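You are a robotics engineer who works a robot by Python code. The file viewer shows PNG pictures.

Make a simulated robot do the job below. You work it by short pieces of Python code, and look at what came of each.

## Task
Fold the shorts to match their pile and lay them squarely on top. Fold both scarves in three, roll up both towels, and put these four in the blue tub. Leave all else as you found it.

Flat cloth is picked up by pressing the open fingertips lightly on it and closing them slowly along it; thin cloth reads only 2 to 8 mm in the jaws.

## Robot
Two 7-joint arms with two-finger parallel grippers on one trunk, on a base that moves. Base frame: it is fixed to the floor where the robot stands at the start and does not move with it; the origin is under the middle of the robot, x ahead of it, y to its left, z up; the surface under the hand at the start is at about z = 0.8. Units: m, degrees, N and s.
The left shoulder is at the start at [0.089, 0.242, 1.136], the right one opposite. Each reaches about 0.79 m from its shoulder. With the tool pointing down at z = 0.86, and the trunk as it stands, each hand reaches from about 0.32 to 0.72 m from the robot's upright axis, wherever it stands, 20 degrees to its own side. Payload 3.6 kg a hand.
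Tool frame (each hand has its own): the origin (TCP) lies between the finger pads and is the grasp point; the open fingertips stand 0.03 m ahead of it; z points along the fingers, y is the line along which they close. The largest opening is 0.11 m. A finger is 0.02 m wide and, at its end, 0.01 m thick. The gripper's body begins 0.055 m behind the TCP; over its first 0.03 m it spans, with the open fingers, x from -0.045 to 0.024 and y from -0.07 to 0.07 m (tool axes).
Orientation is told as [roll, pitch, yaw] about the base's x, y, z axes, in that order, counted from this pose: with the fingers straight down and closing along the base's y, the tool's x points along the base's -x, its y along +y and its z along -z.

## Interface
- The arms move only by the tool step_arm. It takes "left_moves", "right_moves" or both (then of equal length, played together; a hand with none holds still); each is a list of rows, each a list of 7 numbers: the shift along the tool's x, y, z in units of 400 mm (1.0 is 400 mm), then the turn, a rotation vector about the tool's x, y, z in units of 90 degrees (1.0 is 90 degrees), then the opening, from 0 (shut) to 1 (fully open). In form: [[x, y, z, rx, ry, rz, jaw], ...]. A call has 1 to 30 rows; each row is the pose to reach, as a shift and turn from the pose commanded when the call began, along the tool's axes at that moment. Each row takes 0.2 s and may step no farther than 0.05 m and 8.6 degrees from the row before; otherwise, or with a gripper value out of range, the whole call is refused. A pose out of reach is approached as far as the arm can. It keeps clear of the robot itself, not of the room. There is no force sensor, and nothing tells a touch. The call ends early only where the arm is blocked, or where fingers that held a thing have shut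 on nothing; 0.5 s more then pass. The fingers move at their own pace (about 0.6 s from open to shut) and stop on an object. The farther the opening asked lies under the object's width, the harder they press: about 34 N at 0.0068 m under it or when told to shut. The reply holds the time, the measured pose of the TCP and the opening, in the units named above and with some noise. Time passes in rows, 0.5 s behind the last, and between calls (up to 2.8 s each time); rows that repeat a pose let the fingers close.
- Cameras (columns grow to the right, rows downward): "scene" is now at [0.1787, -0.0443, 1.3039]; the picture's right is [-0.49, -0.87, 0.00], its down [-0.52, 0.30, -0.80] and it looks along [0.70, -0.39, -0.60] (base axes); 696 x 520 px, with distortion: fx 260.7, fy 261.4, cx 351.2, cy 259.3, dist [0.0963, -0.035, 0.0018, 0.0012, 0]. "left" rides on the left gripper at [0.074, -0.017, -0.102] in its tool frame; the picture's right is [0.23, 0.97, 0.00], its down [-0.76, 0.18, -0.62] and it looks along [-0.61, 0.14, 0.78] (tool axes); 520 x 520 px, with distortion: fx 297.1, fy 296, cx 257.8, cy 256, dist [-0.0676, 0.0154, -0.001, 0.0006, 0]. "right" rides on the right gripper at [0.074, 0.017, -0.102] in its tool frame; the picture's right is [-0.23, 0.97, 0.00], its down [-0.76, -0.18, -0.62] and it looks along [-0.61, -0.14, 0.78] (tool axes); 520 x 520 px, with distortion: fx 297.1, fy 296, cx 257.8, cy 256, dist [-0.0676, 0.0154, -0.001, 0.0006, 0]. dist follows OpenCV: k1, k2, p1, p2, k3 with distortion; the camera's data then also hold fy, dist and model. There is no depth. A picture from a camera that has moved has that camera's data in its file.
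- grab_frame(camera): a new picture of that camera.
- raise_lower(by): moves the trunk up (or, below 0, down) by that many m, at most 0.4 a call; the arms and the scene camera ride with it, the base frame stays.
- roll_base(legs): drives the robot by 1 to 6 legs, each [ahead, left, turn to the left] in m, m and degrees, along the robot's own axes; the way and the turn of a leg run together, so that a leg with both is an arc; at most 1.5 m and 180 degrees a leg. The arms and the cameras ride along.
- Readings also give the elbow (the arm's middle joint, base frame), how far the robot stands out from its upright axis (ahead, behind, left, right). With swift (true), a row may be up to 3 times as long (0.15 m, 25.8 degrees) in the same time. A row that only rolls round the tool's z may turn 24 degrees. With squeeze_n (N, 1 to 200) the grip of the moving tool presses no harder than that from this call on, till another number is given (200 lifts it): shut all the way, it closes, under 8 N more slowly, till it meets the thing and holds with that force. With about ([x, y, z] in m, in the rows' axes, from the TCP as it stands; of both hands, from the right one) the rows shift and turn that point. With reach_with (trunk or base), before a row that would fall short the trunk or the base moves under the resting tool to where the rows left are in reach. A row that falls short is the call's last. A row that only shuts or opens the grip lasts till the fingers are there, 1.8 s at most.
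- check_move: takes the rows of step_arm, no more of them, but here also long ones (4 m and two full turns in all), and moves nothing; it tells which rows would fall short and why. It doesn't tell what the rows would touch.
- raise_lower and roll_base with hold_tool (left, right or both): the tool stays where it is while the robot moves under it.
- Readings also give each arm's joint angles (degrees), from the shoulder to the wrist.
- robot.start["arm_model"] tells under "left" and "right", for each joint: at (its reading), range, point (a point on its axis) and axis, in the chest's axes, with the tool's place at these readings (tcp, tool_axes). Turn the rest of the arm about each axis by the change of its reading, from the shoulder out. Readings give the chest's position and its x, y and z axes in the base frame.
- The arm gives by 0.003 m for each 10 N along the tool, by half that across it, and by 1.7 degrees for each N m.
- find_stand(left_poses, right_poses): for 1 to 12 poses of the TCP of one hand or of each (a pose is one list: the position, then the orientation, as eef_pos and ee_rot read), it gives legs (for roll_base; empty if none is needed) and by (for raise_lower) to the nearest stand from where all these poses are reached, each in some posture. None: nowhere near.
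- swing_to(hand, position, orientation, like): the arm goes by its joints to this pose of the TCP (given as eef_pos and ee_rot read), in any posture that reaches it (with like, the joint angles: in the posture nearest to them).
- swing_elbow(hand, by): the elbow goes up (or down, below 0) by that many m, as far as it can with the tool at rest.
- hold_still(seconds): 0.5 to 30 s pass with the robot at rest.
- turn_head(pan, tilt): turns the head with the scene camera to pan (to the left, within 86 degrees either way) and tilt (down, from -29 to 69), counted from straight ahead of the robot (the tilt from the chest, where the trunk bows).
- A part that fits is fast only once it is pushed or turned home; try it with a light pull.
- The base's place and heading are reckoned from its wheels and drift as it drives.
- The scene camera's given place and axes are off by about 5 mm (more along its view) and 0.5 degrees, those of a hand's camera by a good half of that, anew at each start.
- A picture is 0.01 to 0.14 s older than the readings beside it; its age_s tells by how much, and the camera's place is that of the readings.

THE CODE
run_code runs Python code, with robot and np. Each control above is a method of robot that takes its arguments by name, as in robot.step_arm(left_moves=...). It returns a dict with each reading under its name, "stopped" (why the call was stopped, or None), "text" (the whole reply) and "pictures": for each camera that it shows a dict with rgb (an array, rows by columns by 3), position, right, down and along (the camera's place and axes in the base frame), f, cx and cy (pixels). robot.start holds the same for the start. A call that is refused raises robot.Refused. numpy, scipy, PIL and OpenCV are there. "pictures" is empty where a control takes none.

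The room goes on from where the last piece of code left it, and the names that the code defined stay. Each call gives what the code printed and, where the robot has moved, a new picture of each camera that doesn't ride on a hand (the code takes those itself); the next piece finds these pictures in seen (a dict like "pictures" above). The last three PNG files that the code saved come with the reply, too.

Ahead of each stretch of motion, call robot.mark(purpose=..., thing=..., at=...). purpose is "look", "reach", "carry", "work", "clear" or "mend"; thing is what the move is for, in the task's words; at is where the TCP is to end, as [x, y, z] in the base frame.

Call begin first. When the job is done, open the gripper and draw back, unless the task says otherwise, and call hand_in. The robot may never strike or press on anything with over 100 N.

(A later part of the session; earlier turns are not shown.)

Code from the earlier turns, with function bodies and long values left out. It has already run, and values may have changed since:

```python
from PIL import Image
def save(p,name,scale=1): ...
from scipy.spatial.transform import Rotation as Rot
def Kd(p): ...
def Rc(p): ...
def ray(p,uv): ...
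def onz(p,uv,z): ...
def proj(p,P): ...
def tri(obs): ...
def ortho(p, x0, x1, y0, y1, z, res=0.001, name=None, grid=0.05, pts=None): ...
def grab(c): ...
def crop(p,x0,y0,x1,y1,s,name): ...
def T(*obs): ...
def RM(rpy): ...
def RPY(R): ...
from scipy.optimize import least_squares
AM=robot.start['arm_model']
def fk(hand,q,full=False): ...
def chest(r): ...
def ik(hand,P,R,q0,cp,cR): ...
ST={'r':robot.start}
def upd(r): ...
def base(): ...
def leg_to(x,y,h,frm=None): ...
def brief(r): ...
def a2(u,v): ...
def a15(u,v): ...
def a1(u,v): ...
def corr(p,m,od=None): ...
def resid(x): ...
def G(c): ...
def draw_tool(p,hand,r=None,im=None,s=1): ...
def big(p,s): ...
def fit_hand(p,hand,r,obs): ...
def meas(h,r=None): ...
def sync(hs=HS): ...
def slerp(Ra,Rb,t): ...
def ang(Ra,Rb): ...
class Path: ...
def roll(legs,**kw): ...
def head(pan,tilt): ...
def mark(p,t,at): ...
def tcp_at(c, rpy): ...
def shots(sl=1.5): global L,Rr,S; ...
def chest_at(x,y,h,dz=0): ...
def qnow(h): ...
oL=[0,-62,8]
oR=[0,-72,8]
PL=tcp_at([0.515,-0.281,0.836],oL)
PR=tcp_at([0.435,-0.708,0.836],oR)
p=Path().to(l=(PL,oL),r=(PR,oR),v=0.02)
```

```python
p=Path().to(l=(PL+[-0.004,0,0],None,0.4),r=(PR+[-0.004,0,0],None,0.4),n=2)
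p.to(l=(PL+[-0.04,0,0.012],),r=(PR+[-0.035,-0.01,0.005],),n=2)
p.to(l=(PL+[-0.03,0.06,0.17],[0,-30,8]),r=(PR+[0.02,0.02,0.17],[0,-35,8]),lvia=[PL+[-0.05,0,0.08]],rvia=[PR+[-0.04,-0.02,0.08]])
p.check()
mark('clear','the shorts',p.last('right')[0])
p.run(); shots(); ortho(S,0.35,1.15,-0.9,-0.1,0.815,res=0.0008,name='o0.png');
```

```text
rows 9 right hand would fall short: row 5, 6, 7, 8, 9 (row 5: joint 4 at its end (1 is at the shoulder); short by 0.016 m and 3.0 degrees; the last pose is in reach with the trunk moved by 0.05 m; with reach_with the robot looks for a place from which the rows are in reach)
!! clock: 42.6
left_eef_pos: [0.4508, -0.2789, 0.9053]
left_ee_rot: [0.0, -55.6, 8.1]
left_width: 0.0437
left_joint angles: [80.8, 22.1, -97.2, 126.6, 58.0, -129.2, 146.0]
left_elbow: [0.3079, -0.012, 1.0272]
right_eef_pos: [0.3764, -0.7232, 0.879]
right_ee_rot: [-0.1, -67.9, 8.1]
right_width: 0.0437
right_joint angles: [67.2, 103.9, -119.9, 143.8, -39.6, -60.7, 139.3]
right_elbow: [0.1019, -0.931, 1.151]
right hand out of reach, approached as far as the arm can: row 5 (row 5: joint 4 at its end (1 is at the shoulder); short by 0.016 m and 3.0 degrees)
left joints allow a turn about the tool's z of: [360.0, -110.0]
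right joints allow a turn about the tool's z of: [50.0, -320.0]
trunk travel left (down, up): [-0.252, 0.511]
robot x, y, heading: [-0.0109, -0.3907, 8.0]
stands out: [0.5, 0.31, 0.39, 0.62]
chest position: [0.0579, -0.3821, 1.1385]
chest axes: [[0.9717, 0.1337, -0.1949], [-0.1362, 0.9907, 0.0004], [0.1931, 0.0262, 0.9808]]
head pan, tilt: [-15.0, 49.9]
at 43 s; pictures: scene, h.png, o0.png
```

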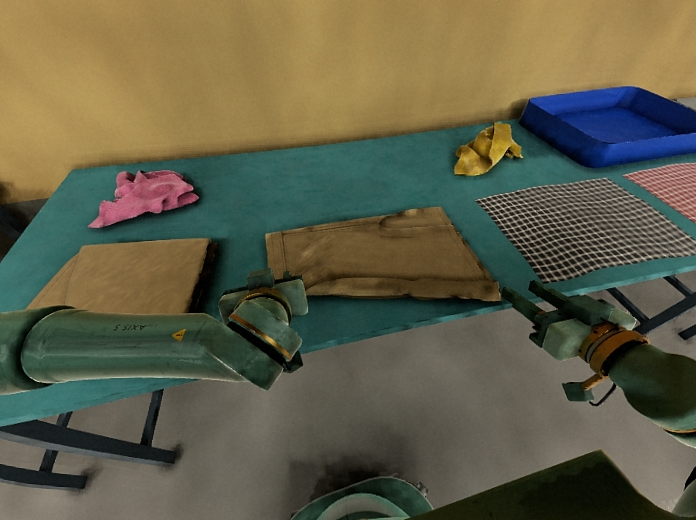

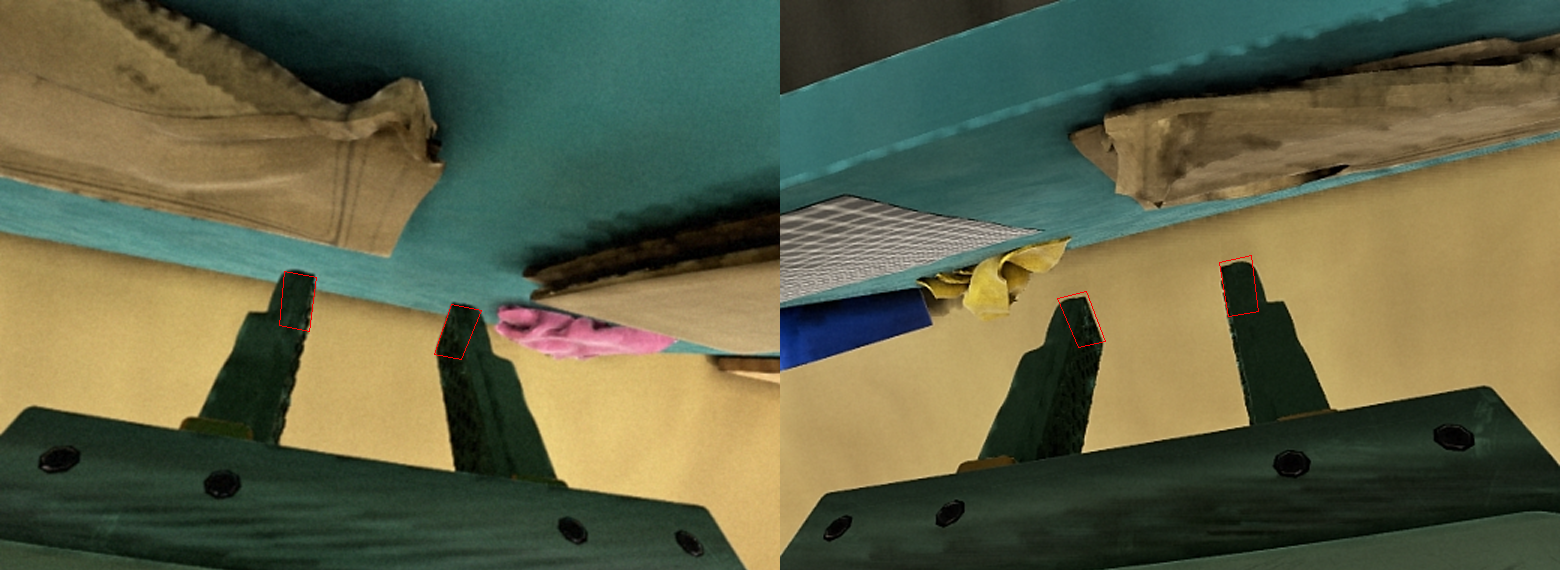

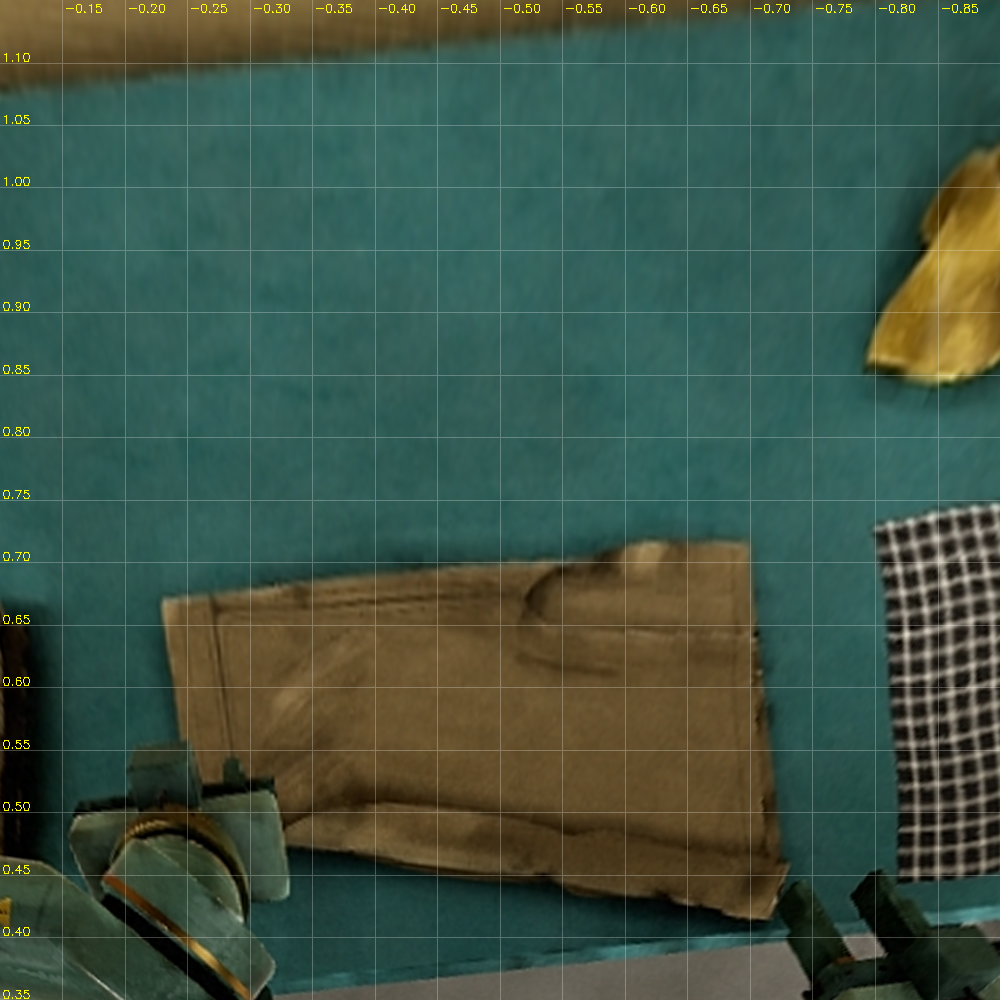

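```python
mark('clear','the shorts',meas('right')[0]+[0,0,0.14])
r=upd(robot.raise_lower(by=0.14)); sync(); print(r['text'])
shots(); ortho(S,0.35,0.8,-0.85,-0.15,0.812,res=0.0005,name='o0.png');
```

```text
clock: 44.8
left_eef_pos: [0.4509, -0.2791, 1.0447]
left_ee_rot: [0.0, -55.7, 8.0]
left_width: 0.0437
left_joint angles: [29.5, 8.3, -49.7, 119.3, 19.1, -113.4, 84.3]
left_elbow: [0.1471, -0.102, 1.002]
right_eef_pos: [0.3764, -0.7235, 1.0186]
right_ee_rot: [-0.2, -67.9, 8.2]
right_width: 0.0437
right_joint angles: [42.1, 97.8, -95.5, 140.1, -30.6, -61.6, 138.7]
right_elbow: [0.1, -0.9361, 1.2862]
trunk travel left (down, up): [-0.392, 0.371]
robot x, y, heading: [-0.0109, -0.3907, 8.0]
stands out: [0.5, 0.31, 0.34, 0.62]
chest position: [0.0163, -0.3878, 1.2783]
chest axes: [[0.9876, 0.1358, -0.0784], [-0.1362, 0.9907, 0.0002], [0.0777, 0.0105, 0.9969]]
head pan, tilt: [-15.0, 49.9]
at 45 s; pictures: scene, h.png, o0.png
```

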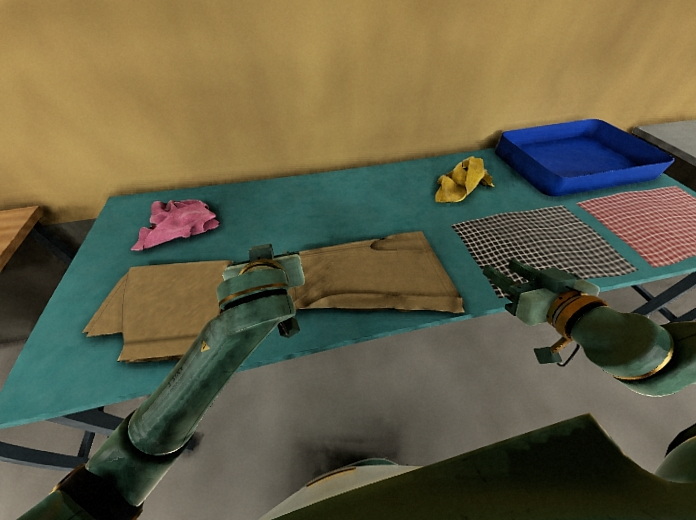

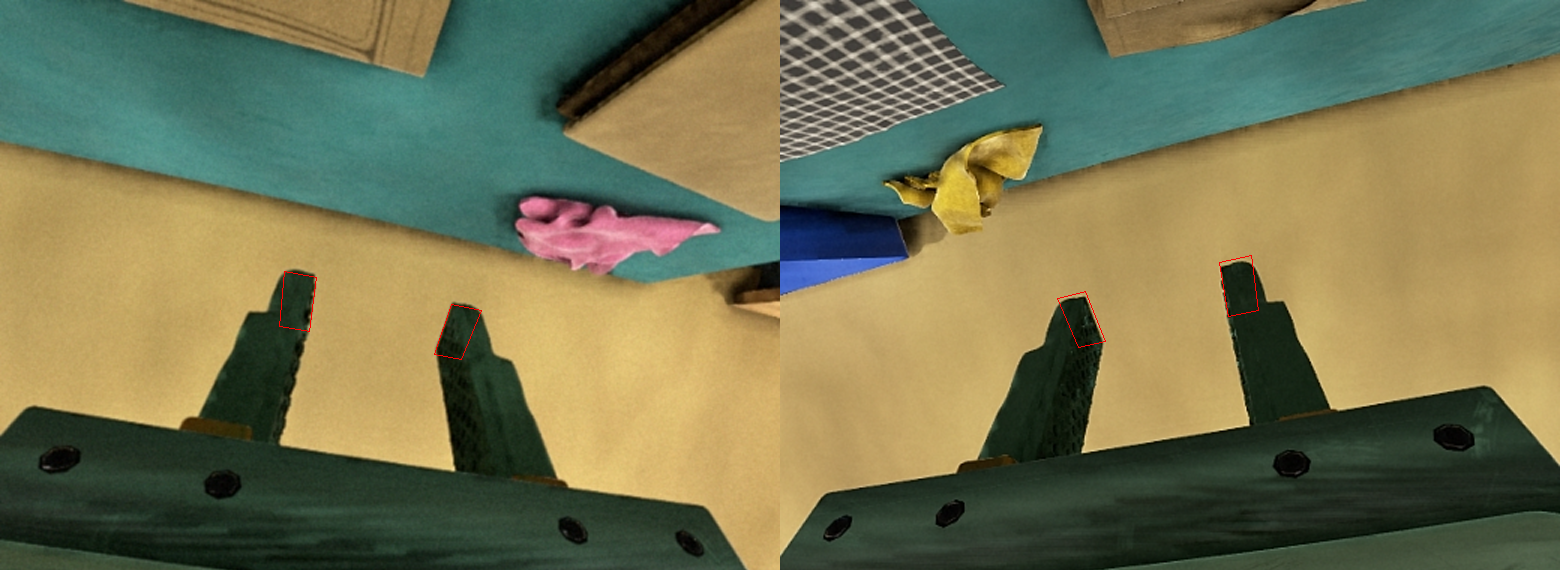

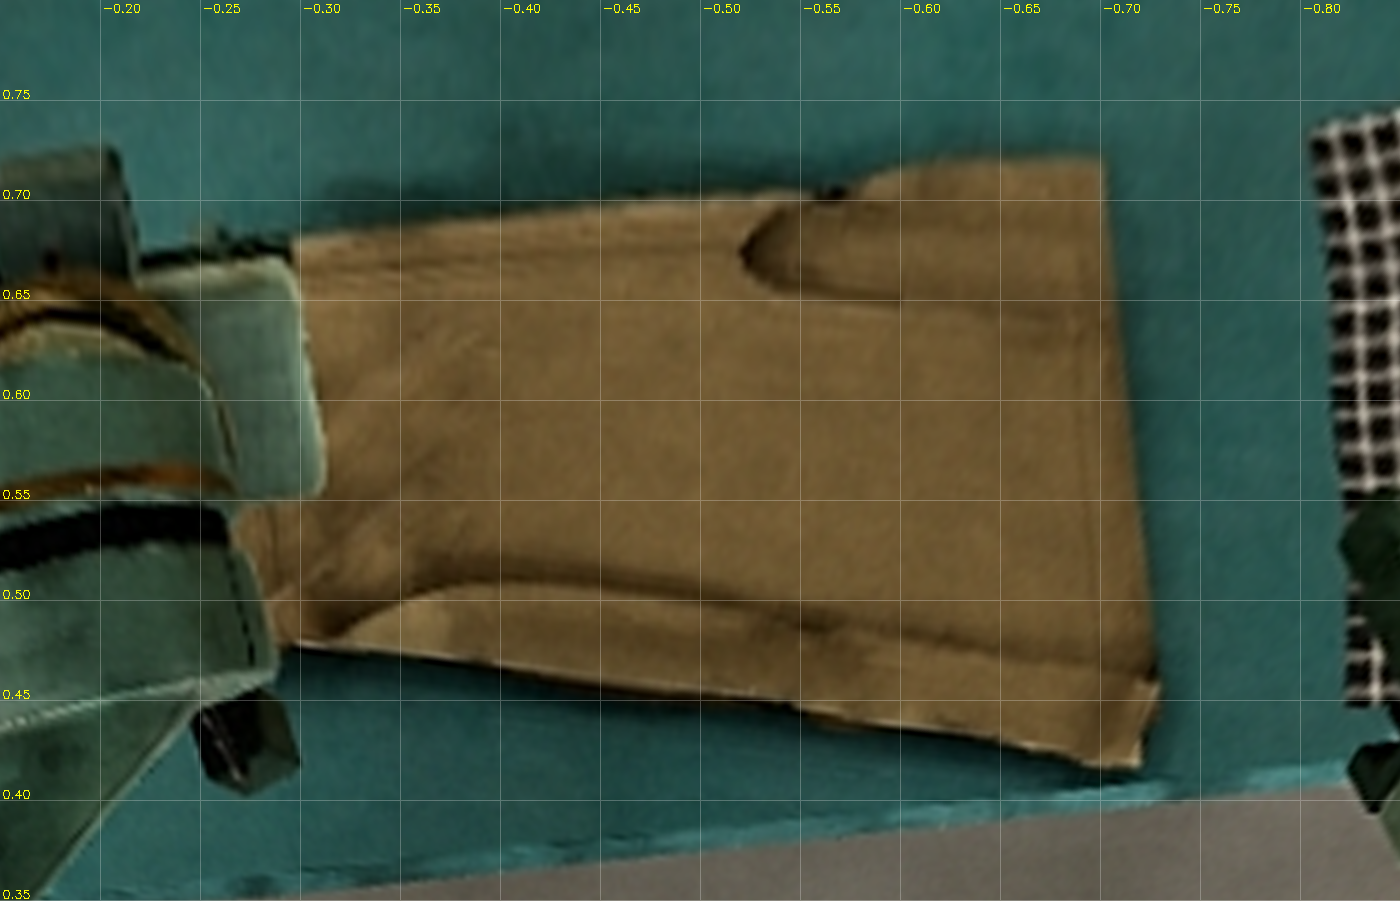

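```python
def ikm(hand,P,R,q0,cp,cR):
    # IK that prefers to stay off the joint limits
    Pc=cR.T@(np.array(P)-cp); Rc_=cR.T@R
    rg=np.array(AM[hand]['range']); q0=np.clip(q0,rg[:,0]+1.01,rg[:,1]-1.01)
    def f(q):
        p,r=fk(hand,q); m=np.minimum(q-rg[:,0],rg[:,1]-q)
        return np.r_[p-Pc,0.3*Rot.from_matrix(r@Rc_.T).as_rotvec(),2e-5*(q-q0),2e-4*np.maximum(0,25-m)]
    s=least_squares(f,q0,bounds=(rg[:,0]+1,rg[:,1]-1),x_scale=50,max_nfev=40)
    q=s.x; return q,np.linalg.norm(s.fun[:6]),np.minimum(q-rg[:,0],rg[:,1]-q).min()
def trial(stand,seq,dz=0,q0=None,verbose=False):
    c1,c2=chest_at(*stand,dz); out=[]
    for h in seq:
        q=qnow(h) if q0 is None else np.array(q0[h],float); w=[]
        for c,o_ in seq[h]:
            R=RM(o_) if np.shape(o_)==(3,) else o_
            q,e,m=ikm(h,tcp_at(c,R),R,q,c1,c2); w.append((round(float(e),3),int(m)))
            if verbose: print(h,np.round(c,3),np.round(q),round(e,4))
        out.append(w)
    return out
seq={'left':[([0.495,-0.27,0.815],[0,-40,8]),([0.715,-0.25,0.96],[0,-15,8]),([0.525,-0.275,0.82],[0,-40,8])],
     'right':[([0.445,-0.70,0.82],[0,25,8]),([0.72,-0.665,1.05],[0,-55,8]),([0.49,-0.70,0.835],[0,-80,8])]}
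for st in [(0.05,-0.42,8),(0.1,-0.42,8),(0.1,-0.45,0),(0.14,-0.45,0),(0.08,-0.42,-5)]:
    print(st,trial(st,seq))
```

```text
(0.05, -0.42, 8) [[(0.0, 41), (0.014, 10), (0.0, 44)], [(0.0, 48), (0.0, 43), (0.0, 22)]]
(0.1, -0.42, 8) [[(0.0, 35), (0.0, 24), (0.0, 39)], [(0.0, 44), (0.0, 31), (0.0, 21)]]
(0.1, -0.45, 0) [[(0.0, 27), (0.0, 34), (0.0, 31)], [(0.0, 50), (0.0, 38), (0.0, 24)]]
(0.14, -0.45, 0) [[(0.0, 22), (0.0, 38), (0.0, 25)], [(0.0, 42), (0.0, 29), (0.0, 23)]]
(0.08, -0.42, -5) [[(0.0, 29), (0.0, 35), (0.0, 33)], [(0.0, 49), (0.0, 50), (0.0, 25)]]
at 45 s; pictures: none, as the robot has not moved
```

```python
def go(p,**kw):
    n=len(p); idx=np.unique(np.round(np.linspace(0,n-1,min(n,30))).astype(int))
    r=robot.check_move(**{h+'_moves':[p.rows(h)[i] for i in idx] for h in p.used})
    if 'every row is in reach' not in r['text']:
        print('NOT RUN',n,r['text']); return False
    return p.run(**kw)
oL=[0,-25,8]; oR=[0,20,8]
PL=tcp_at([0.50,-0.27,0.875],oL); PR=tcp_at([0.445,-0.70,0.875],oR)
mark('mend','the shorts: the turned-back side seam',PR)
roll([leg_to(0.10,-0.45,2)])
p=Path().to(l=(PL,oL,0.45),r=(PR,oR,0.45),rvia=[PR+[0.03,0,0.1]])
go(p); shots()
```

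```text
base [0.0967, -0.4471, 1.6] None
NOT RUN 12 right hand would fall short: row 2, 3, 4, 5, 6 (row 2: joint 4 at its end (1 is at the shoulder); short by 0.008 m and 4.0 degrees; another posture of the arm reaches the last pose; with reach_with the robot looks for a place from which the rows are in reach)
at 47 s; pictures: scene, h.png
```

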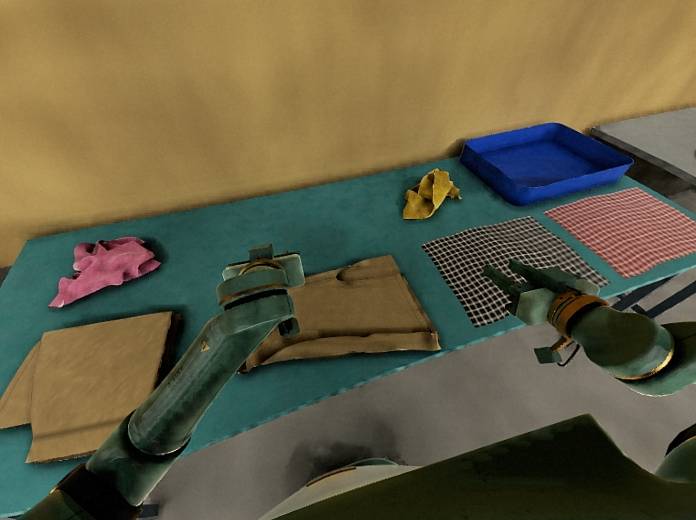

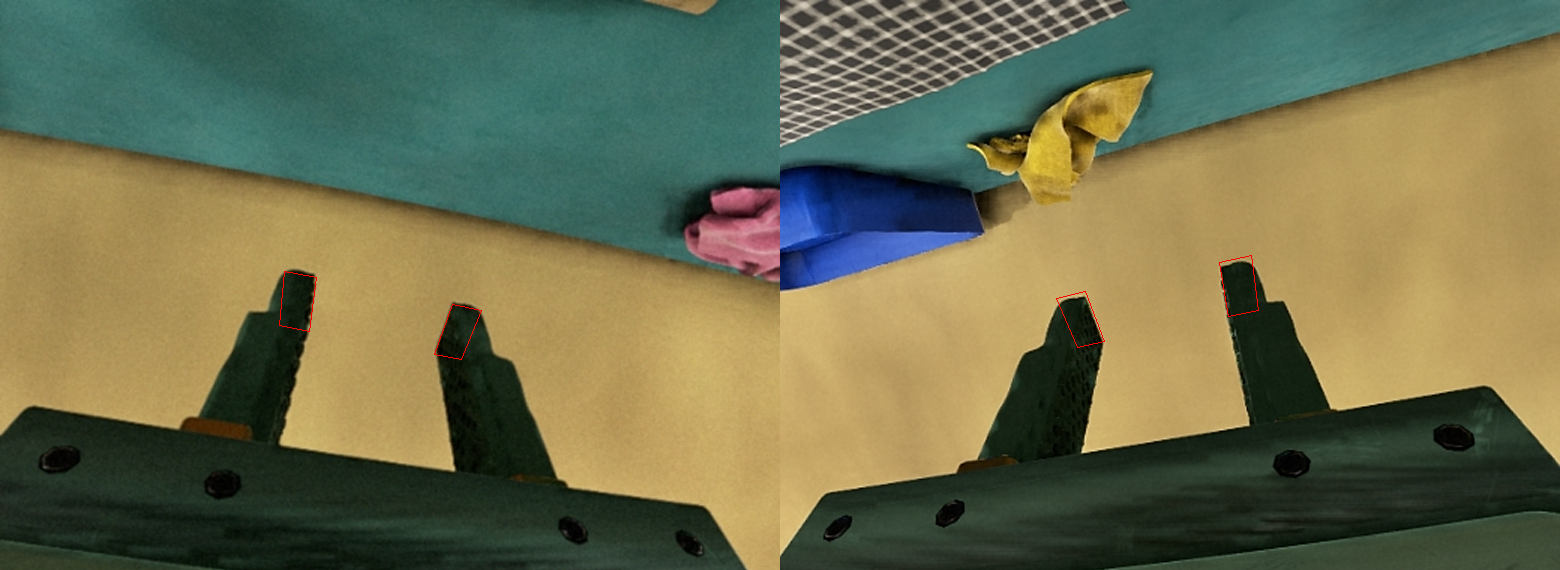

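```python
oL=[0,-25,8]; oR=[0,20,8]
p=Path().to(l=(PL,oL,0.45),r=(PR,oR,0.45),rvia=[PR+[0.13,-0.08,0.05]])
go(p); shots(); brief(ST['r'])
```

```text
left [0.4966, -0.2709, 0.9059] [0.3, -25.1, 7.8] w 0.0497 err mm [ 0.2 -0.4 -0.5] q [  11.   18.  -32.  120.   44. -120.   82.]
right [0.4464, -0.6996, 0.9062] [0.0, 19.9, 8.1] w 0.0497 err mm [ 0.5  0.3 -0.4] q [  64.   52.  -87.  107.  115. -107.   83.]
t 49.5 stopped None base [0.0965, -0.447, 1.6] chest [0.1268, -0.4486, 1.2785]
  left [0.4966, -0.2709, 0.9059] [0.3, -25.1, 7.8] w 0.0497 q [11.4, 18.5, -31.8, 120.3, 43.7, -119.5, 82.2]
  right [0.4464, -0.6996, 0.9062] [0.0, 19.9, 8.1] w 0.0497 q [63.7, 52.4, -86.8, 106.9, 115.0, -107.3, 82.7]
at 49 s; pictures: scene, h.png
```

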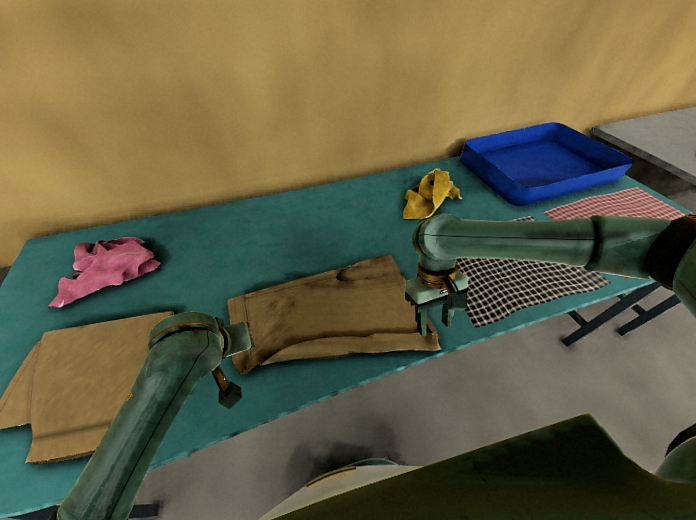

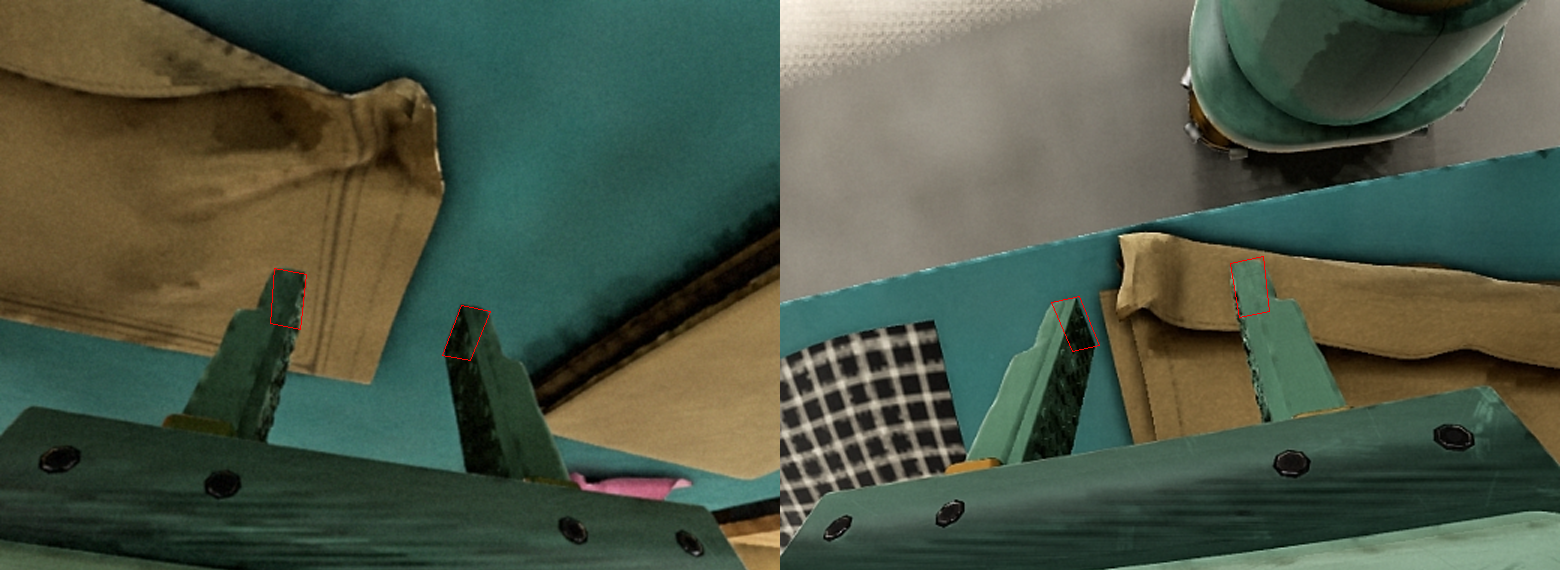

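```python
HIST=[]
def shots(sl=1.5):
    global S,L,Rr
    S=G('scene');L=G('left');Rr=G('right'); HIST.append((S,L,Rr))
    a=draw_tool(L,'left',im=big(L,sl),s=sl); b=draw_tool(Rr,'right',im=big(Rr,sl),s=sl)
    h=int(350*sl)
    Image.fromarray(np.hstack([a[:h],b[:h]])).save('h.png')
HIST.append((S,L,Rr))
def orth2(lst,name='o0.png'):
    ims=[ortho(*a,**k) for a,k in lst]; h=max(i.shape[0] for i in ims)
    Image.fromarray(np.hstack([np.pad(i,((0,h-i.shape[0]),(0,4),(0,0))) for i in ims])).save(name)
k=dict(res=0.00025,grid=0.02)
orth2([((L,0.44,0.6,-0.37,-0.21,0.815),k),((Rr,0.38,0.54,-0.78,-0.62,0.815),k)])
orth2([((S,0.44,0.6,-0.37,-0.21,0.815),k),((S,0.38,0.54,-0.78,-0.62,0.815),k)],'o1.png')
```

```text
at 49 s; pictures: o0.png, o1.png
```

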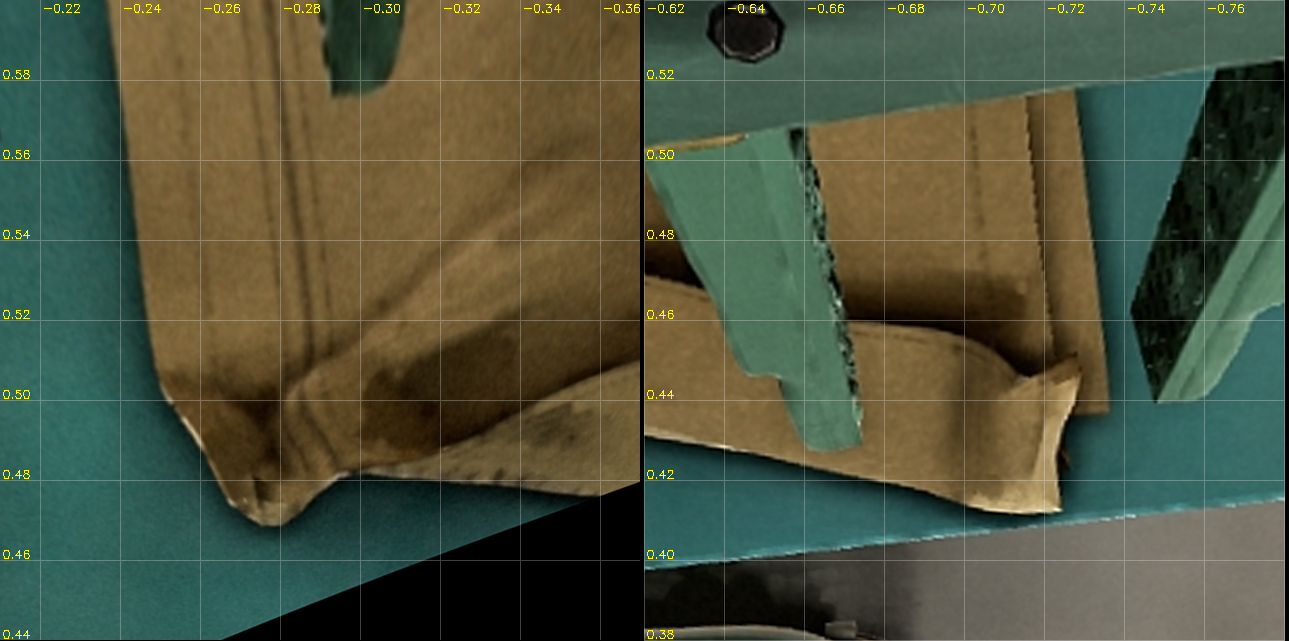

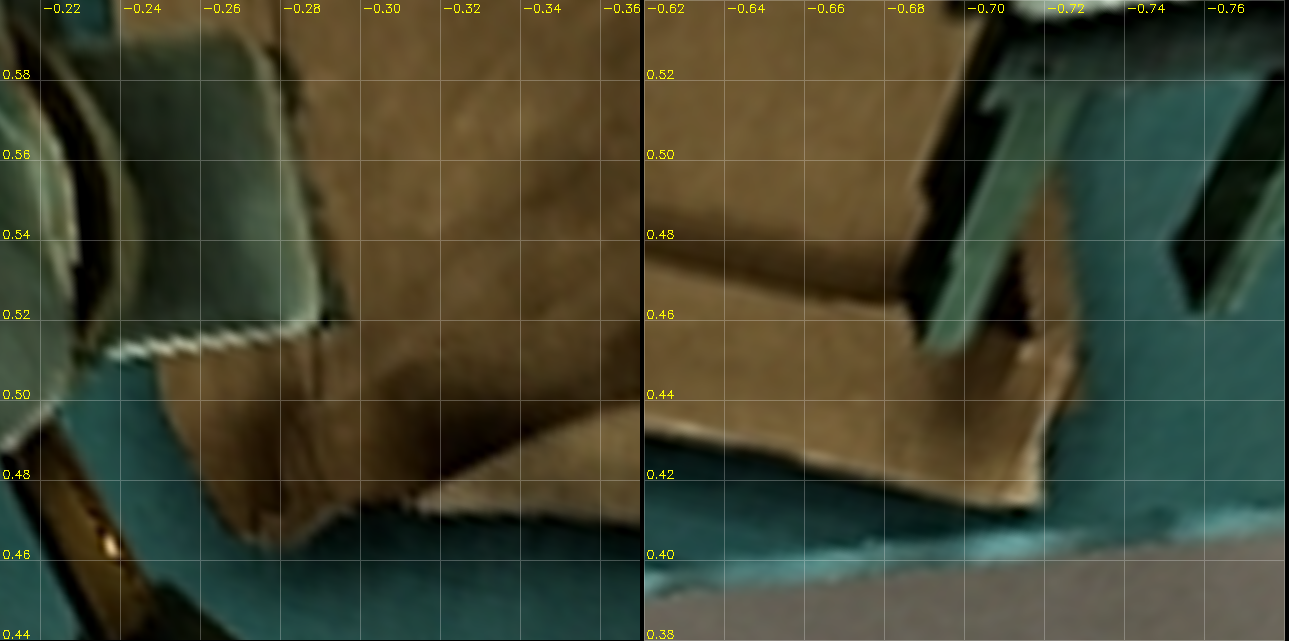

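```python
oL=[0,-30,8]; oR=[0,20,8]
PL=tcp_at([0.479,-0.276,0.808],oL); PR=tcp_at([0.450,-0.717,0.816],oR)
mark('mend','the shorts: the turned-back side seam',PR)
p=Path().to(l=(PL,oL,0.42),r=(PR,oR,0.38),lvia=[PL+[0,0,0.03]],rvia=[PR+[0,0,0.03]],v=0.02)
go(p); shots()
```

```text
left [0.4732, -0.2771, 0.8389] [0.1, -30.0, 7.7] w 0.0467 err mm [ 0.5 -0.2 -0.1] q [  6.  24. -41. 115.  25. -97.  82.]
right [0.4513, -0.7168, 0.8469] [0.1, 20.2, 8.3] w 0.0417 err mm [ 0.4  0.1 -0.7] q [  57.   50.  -86.   97.  107. -101.   73.]
at 51 s; pictures: scene, h.png
```

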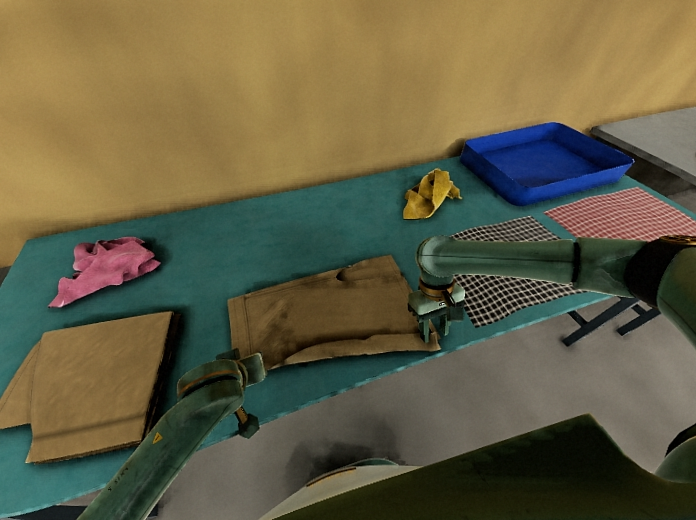

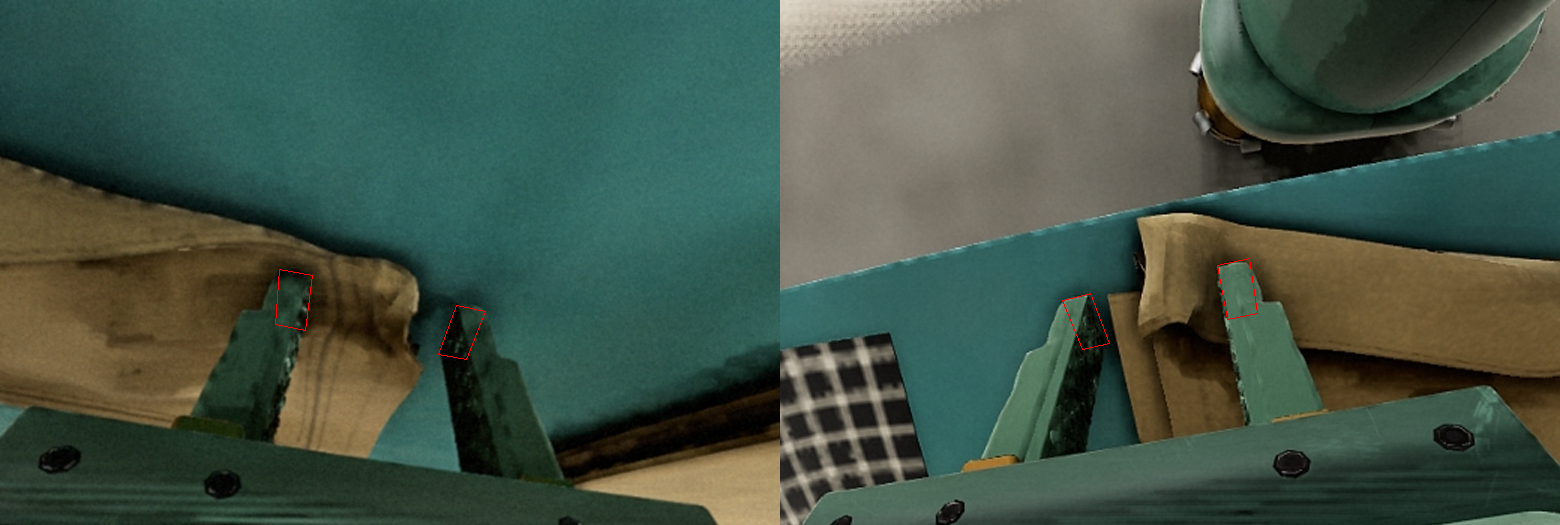

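```python
p=Path().to(l=(PL+[0,0.001,0],None,0),r=(PR+[0,0,0.0005],None,0),n=2)
p.run(); 
oR=[0,-10,8]
PL=tcp_at([0.515,-0.272,0.86],oL); PR=tcp_at([0.475,-0.705,0.91],oR)
go(Path().to(l=(PL,oL),r=(PR,oR),v=0.025)); shots()
```

```text
left [0.4732, -0.2763, 0.8392] [0.0, -30.1, 8.3] w 0.0045 err mm [ 0.5 -0.4  0.2] q [  6.  24. -41. 115.  25. -97.  82.]
right [0.4513, -0.717, 0.848] [0.2, 20.2, 8.3] w 0.0034 err mm [ 0.4 -0.1 -0.1] q [  57.   50.  -86.   97.  107. -101.   73.]
left [0.5092, -0.2728, 0.8907] [0.0, -29.9, 8.2] w 0.0039 err mm [ 0.5  0.1 -0.3] q [  12.   21.  -36.  117.   35. -108.   81.]
right [0.4799, -0.7041, 0.9414] [0.0, -10.0, 8.0] w 0.0033 err mm [0.3 0.3 0.1] q [ 58.  64. -79. 125.  83. -91.  84.]
at 58 s; pictures: scene, h.png
```

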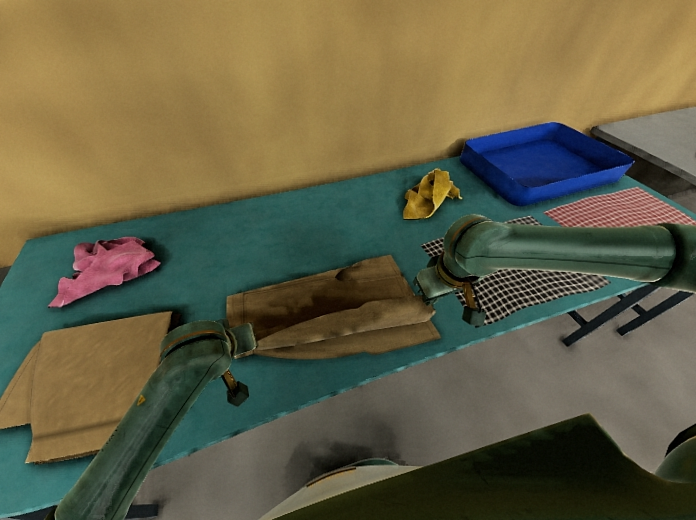

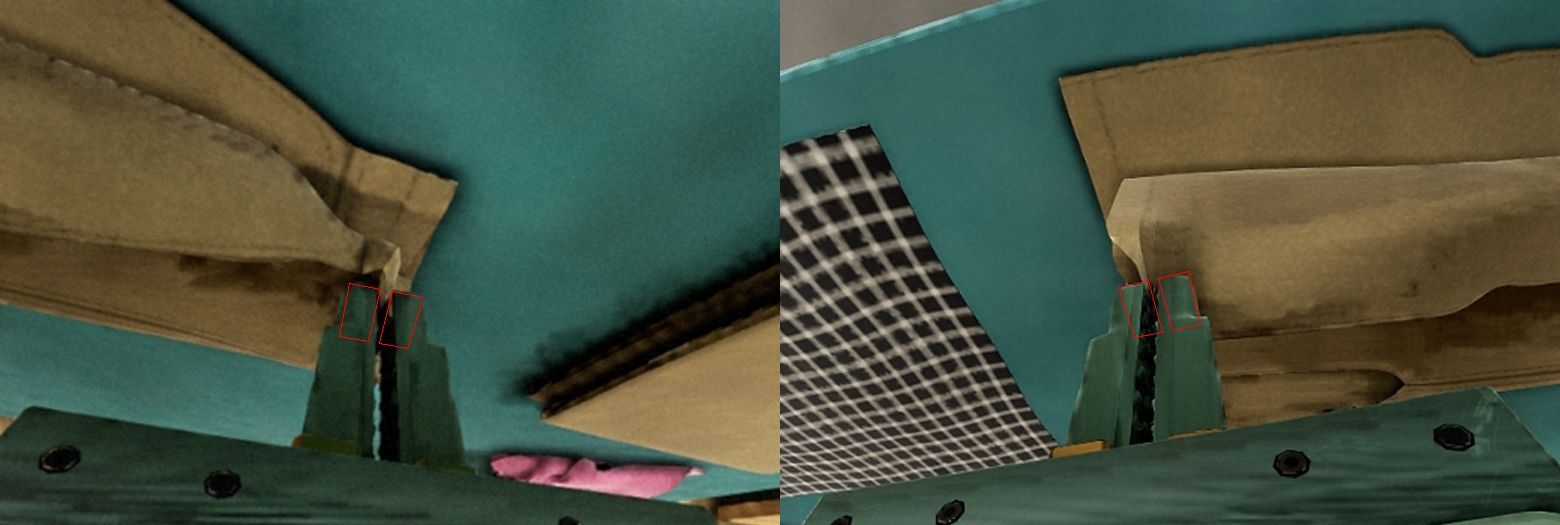

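```python
oL=[0,-15,8]; oR=[0,-60,8]
PL=tcp_at([0.705,-0.252,0.965],oL); PR=tcp_at([0.745,-0.67,1.055],oR)
mark('mend','the shorts: lay the top half anew',PR)
go(Path().to(l=(PL,oL),r=(PR,oR),lvia=[tcp_at([0.58,-0.265,0.93],oL)],rvia=[tcp_at([0.56,-0.695,1.02],oR)],v=0.03)); shots()
```

```text
left [0.7074, -0.252, 0.996] [0.1, -14.8, 7.8] w 0.0039 err mm [ 0.5 -0.3 -0.6] q [  54.    6.  -24.   67.   58. -122.   67.]
right [0.7252, -0.6719, 1.0781] [0.1, -59.6, 8.1] w 0.0029 err mm [ 1.   1.  -0.6] q [ 64.  49. -68. 102.  39. -61.  76.]
at 61 s; pictures: scene, h.png
```

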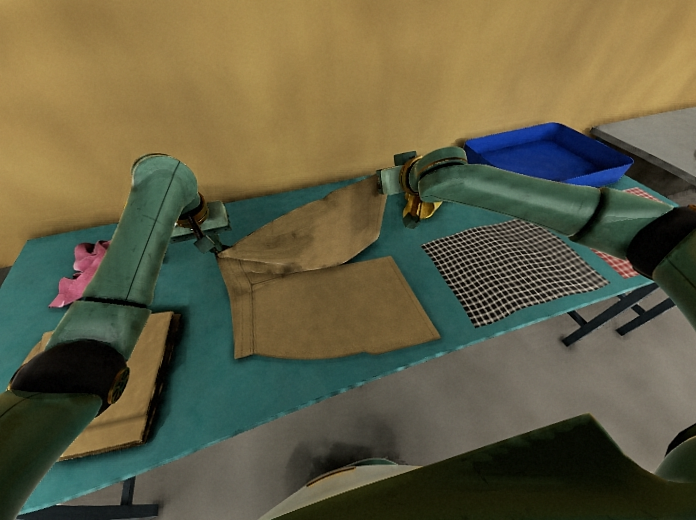

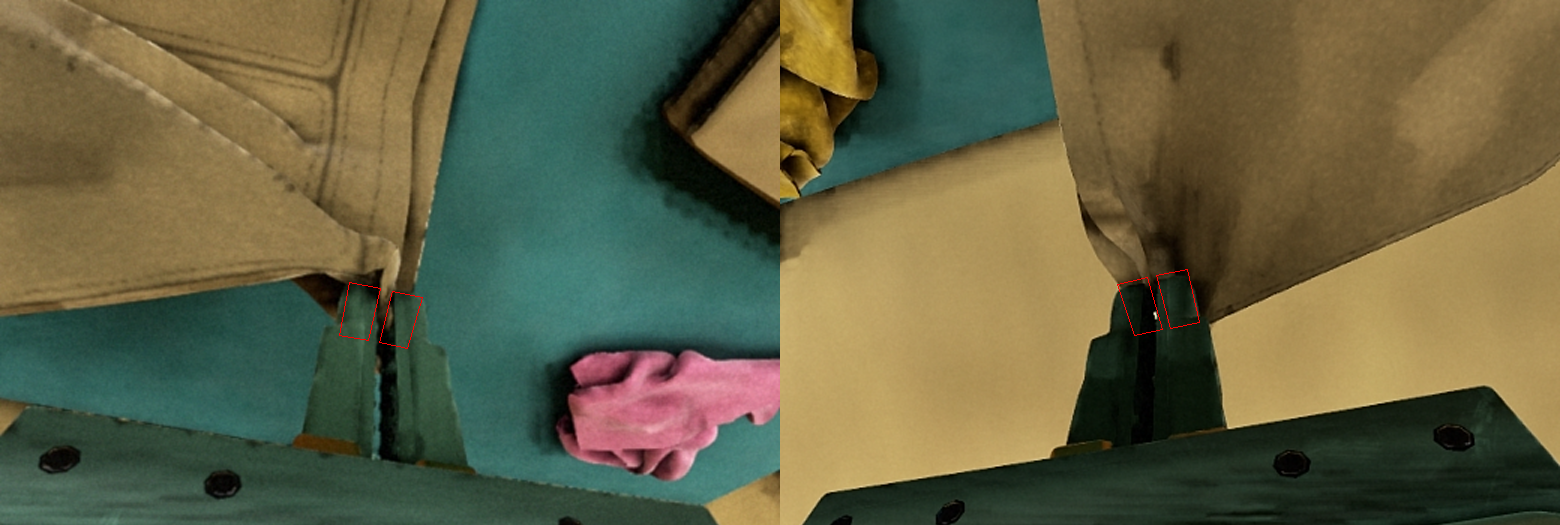

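```python
crop(S,190,150,460,380,5,'c0.png')
ortho(S,0.35,0.95,-0.85,-0.15,0.806,res=0.0007,name='o0.png');
```

```text
at 61 s; pictures: c0.png, o0.png
```

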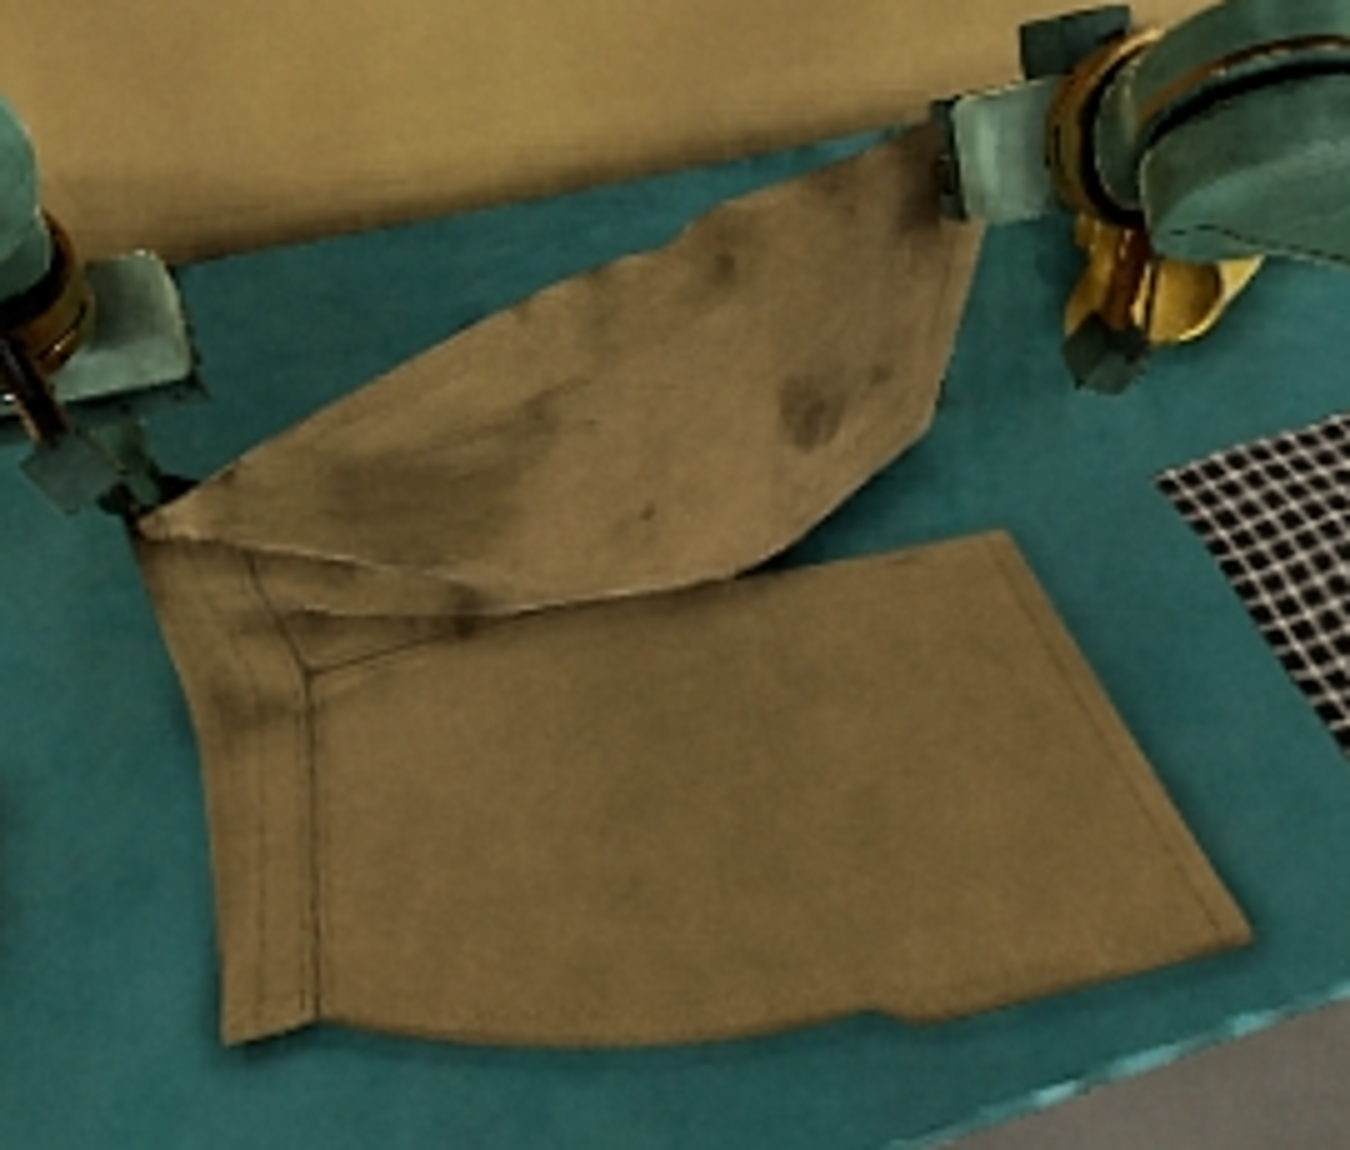

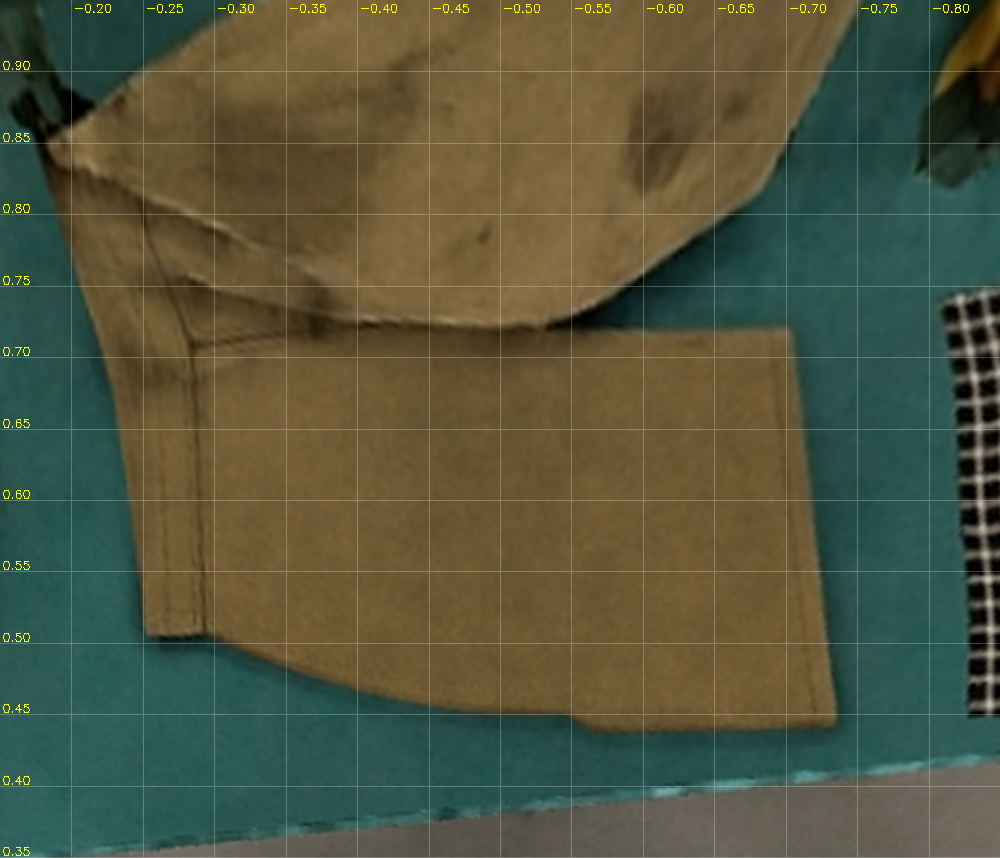

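```python
def curve_match(pa,uva,pb,uvb):
    out=[]; uvb=np.array(uvb,float)
    tb=np.vstack([np.linspace(uvb[i],uvb[i+1],40) for i in range(len(uvb)-1)])
    for uv in uva:
        r=ray(pa,[uv])[0]; d=np.linspace(0.05,1.5,3000); P=np.array(pa['position'])+d[:,None]*r
        q=proj(pb,P); D=np.linalg.norm(q[:,None]-tb[None],axis=2).min(1); i=D.argmin(); out.append(np.r_[P[i],D[i]])
    return np.array(out)
cs=lambda u,v:(190+u/5-.5,150+v/5-.5)
print(curve_match(Rr,[a15(320,250),a15(298,200),a15(280,110),a15(260,0)],S,[cs(982,200),cs(980,235),cs(960,310),cs(940,390),cs(930,425)]))
Image.fromarray(np.hstack([big(L,1.4),big(Rr,1.4)])).save('h.png')
print(S['position'],L['position'],Rr['position'])
```

```text
[[ 0.7412 -0.683   1.0437  5.6483]
 [ 0.7722 -0.6898  1.0182  2.9082]
 [ 0.7877 -0.691   0.9775  0.0491]
 [ 0.8032 -0.6914  0.923   0.1339]]
[ 0.2259 -0.4664  1.4204] [ 0.615  -0.2794  1.0724] [ 0.6008 -0.6713  1.0704]
at 61 s; pictures: h.png
```

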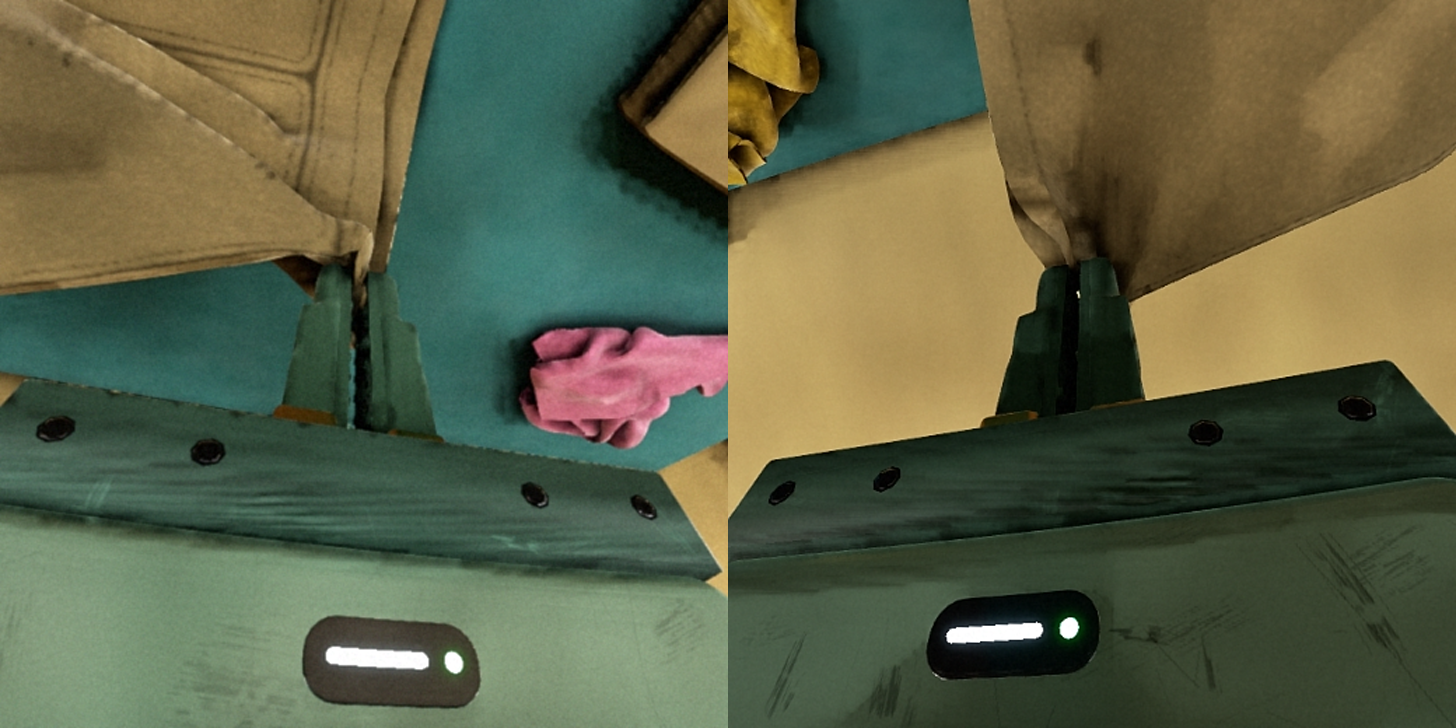

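```python
oL=[0,-70,8]; oR=[0,-88,8]
PL=tcp_at([0.615,-0.266,0.905],oL); PR=tcp_at([0.605,-0.684,0.965],oR)
mark('mend','the shorts: lay the top half anew',PR)
go(Path().to(l=(PL,oL),r=(PR,oR),v=0.025,w=8)); shots(); crop(S,190,150,460,380,4,'c0.png')
```

```text
left [0.5916, -0.2697, 0.9236] [-0.2, -69.8, 8.4] w 0.0039 err mm [ 1.1 -0.3 -1.1] q [ 15.  25. -47. 106. -20. -70.  91.]
right [0.5762, -0.6878, 0.9757] [0.1, -87.9, 7.8] w 0.0027 err mm [ 0.5  0.3 -0.3] q [ 20.  56. -62. 114. -46. -60. 127.]
at 63 s; pictures: scene, h.png, c0.png
```

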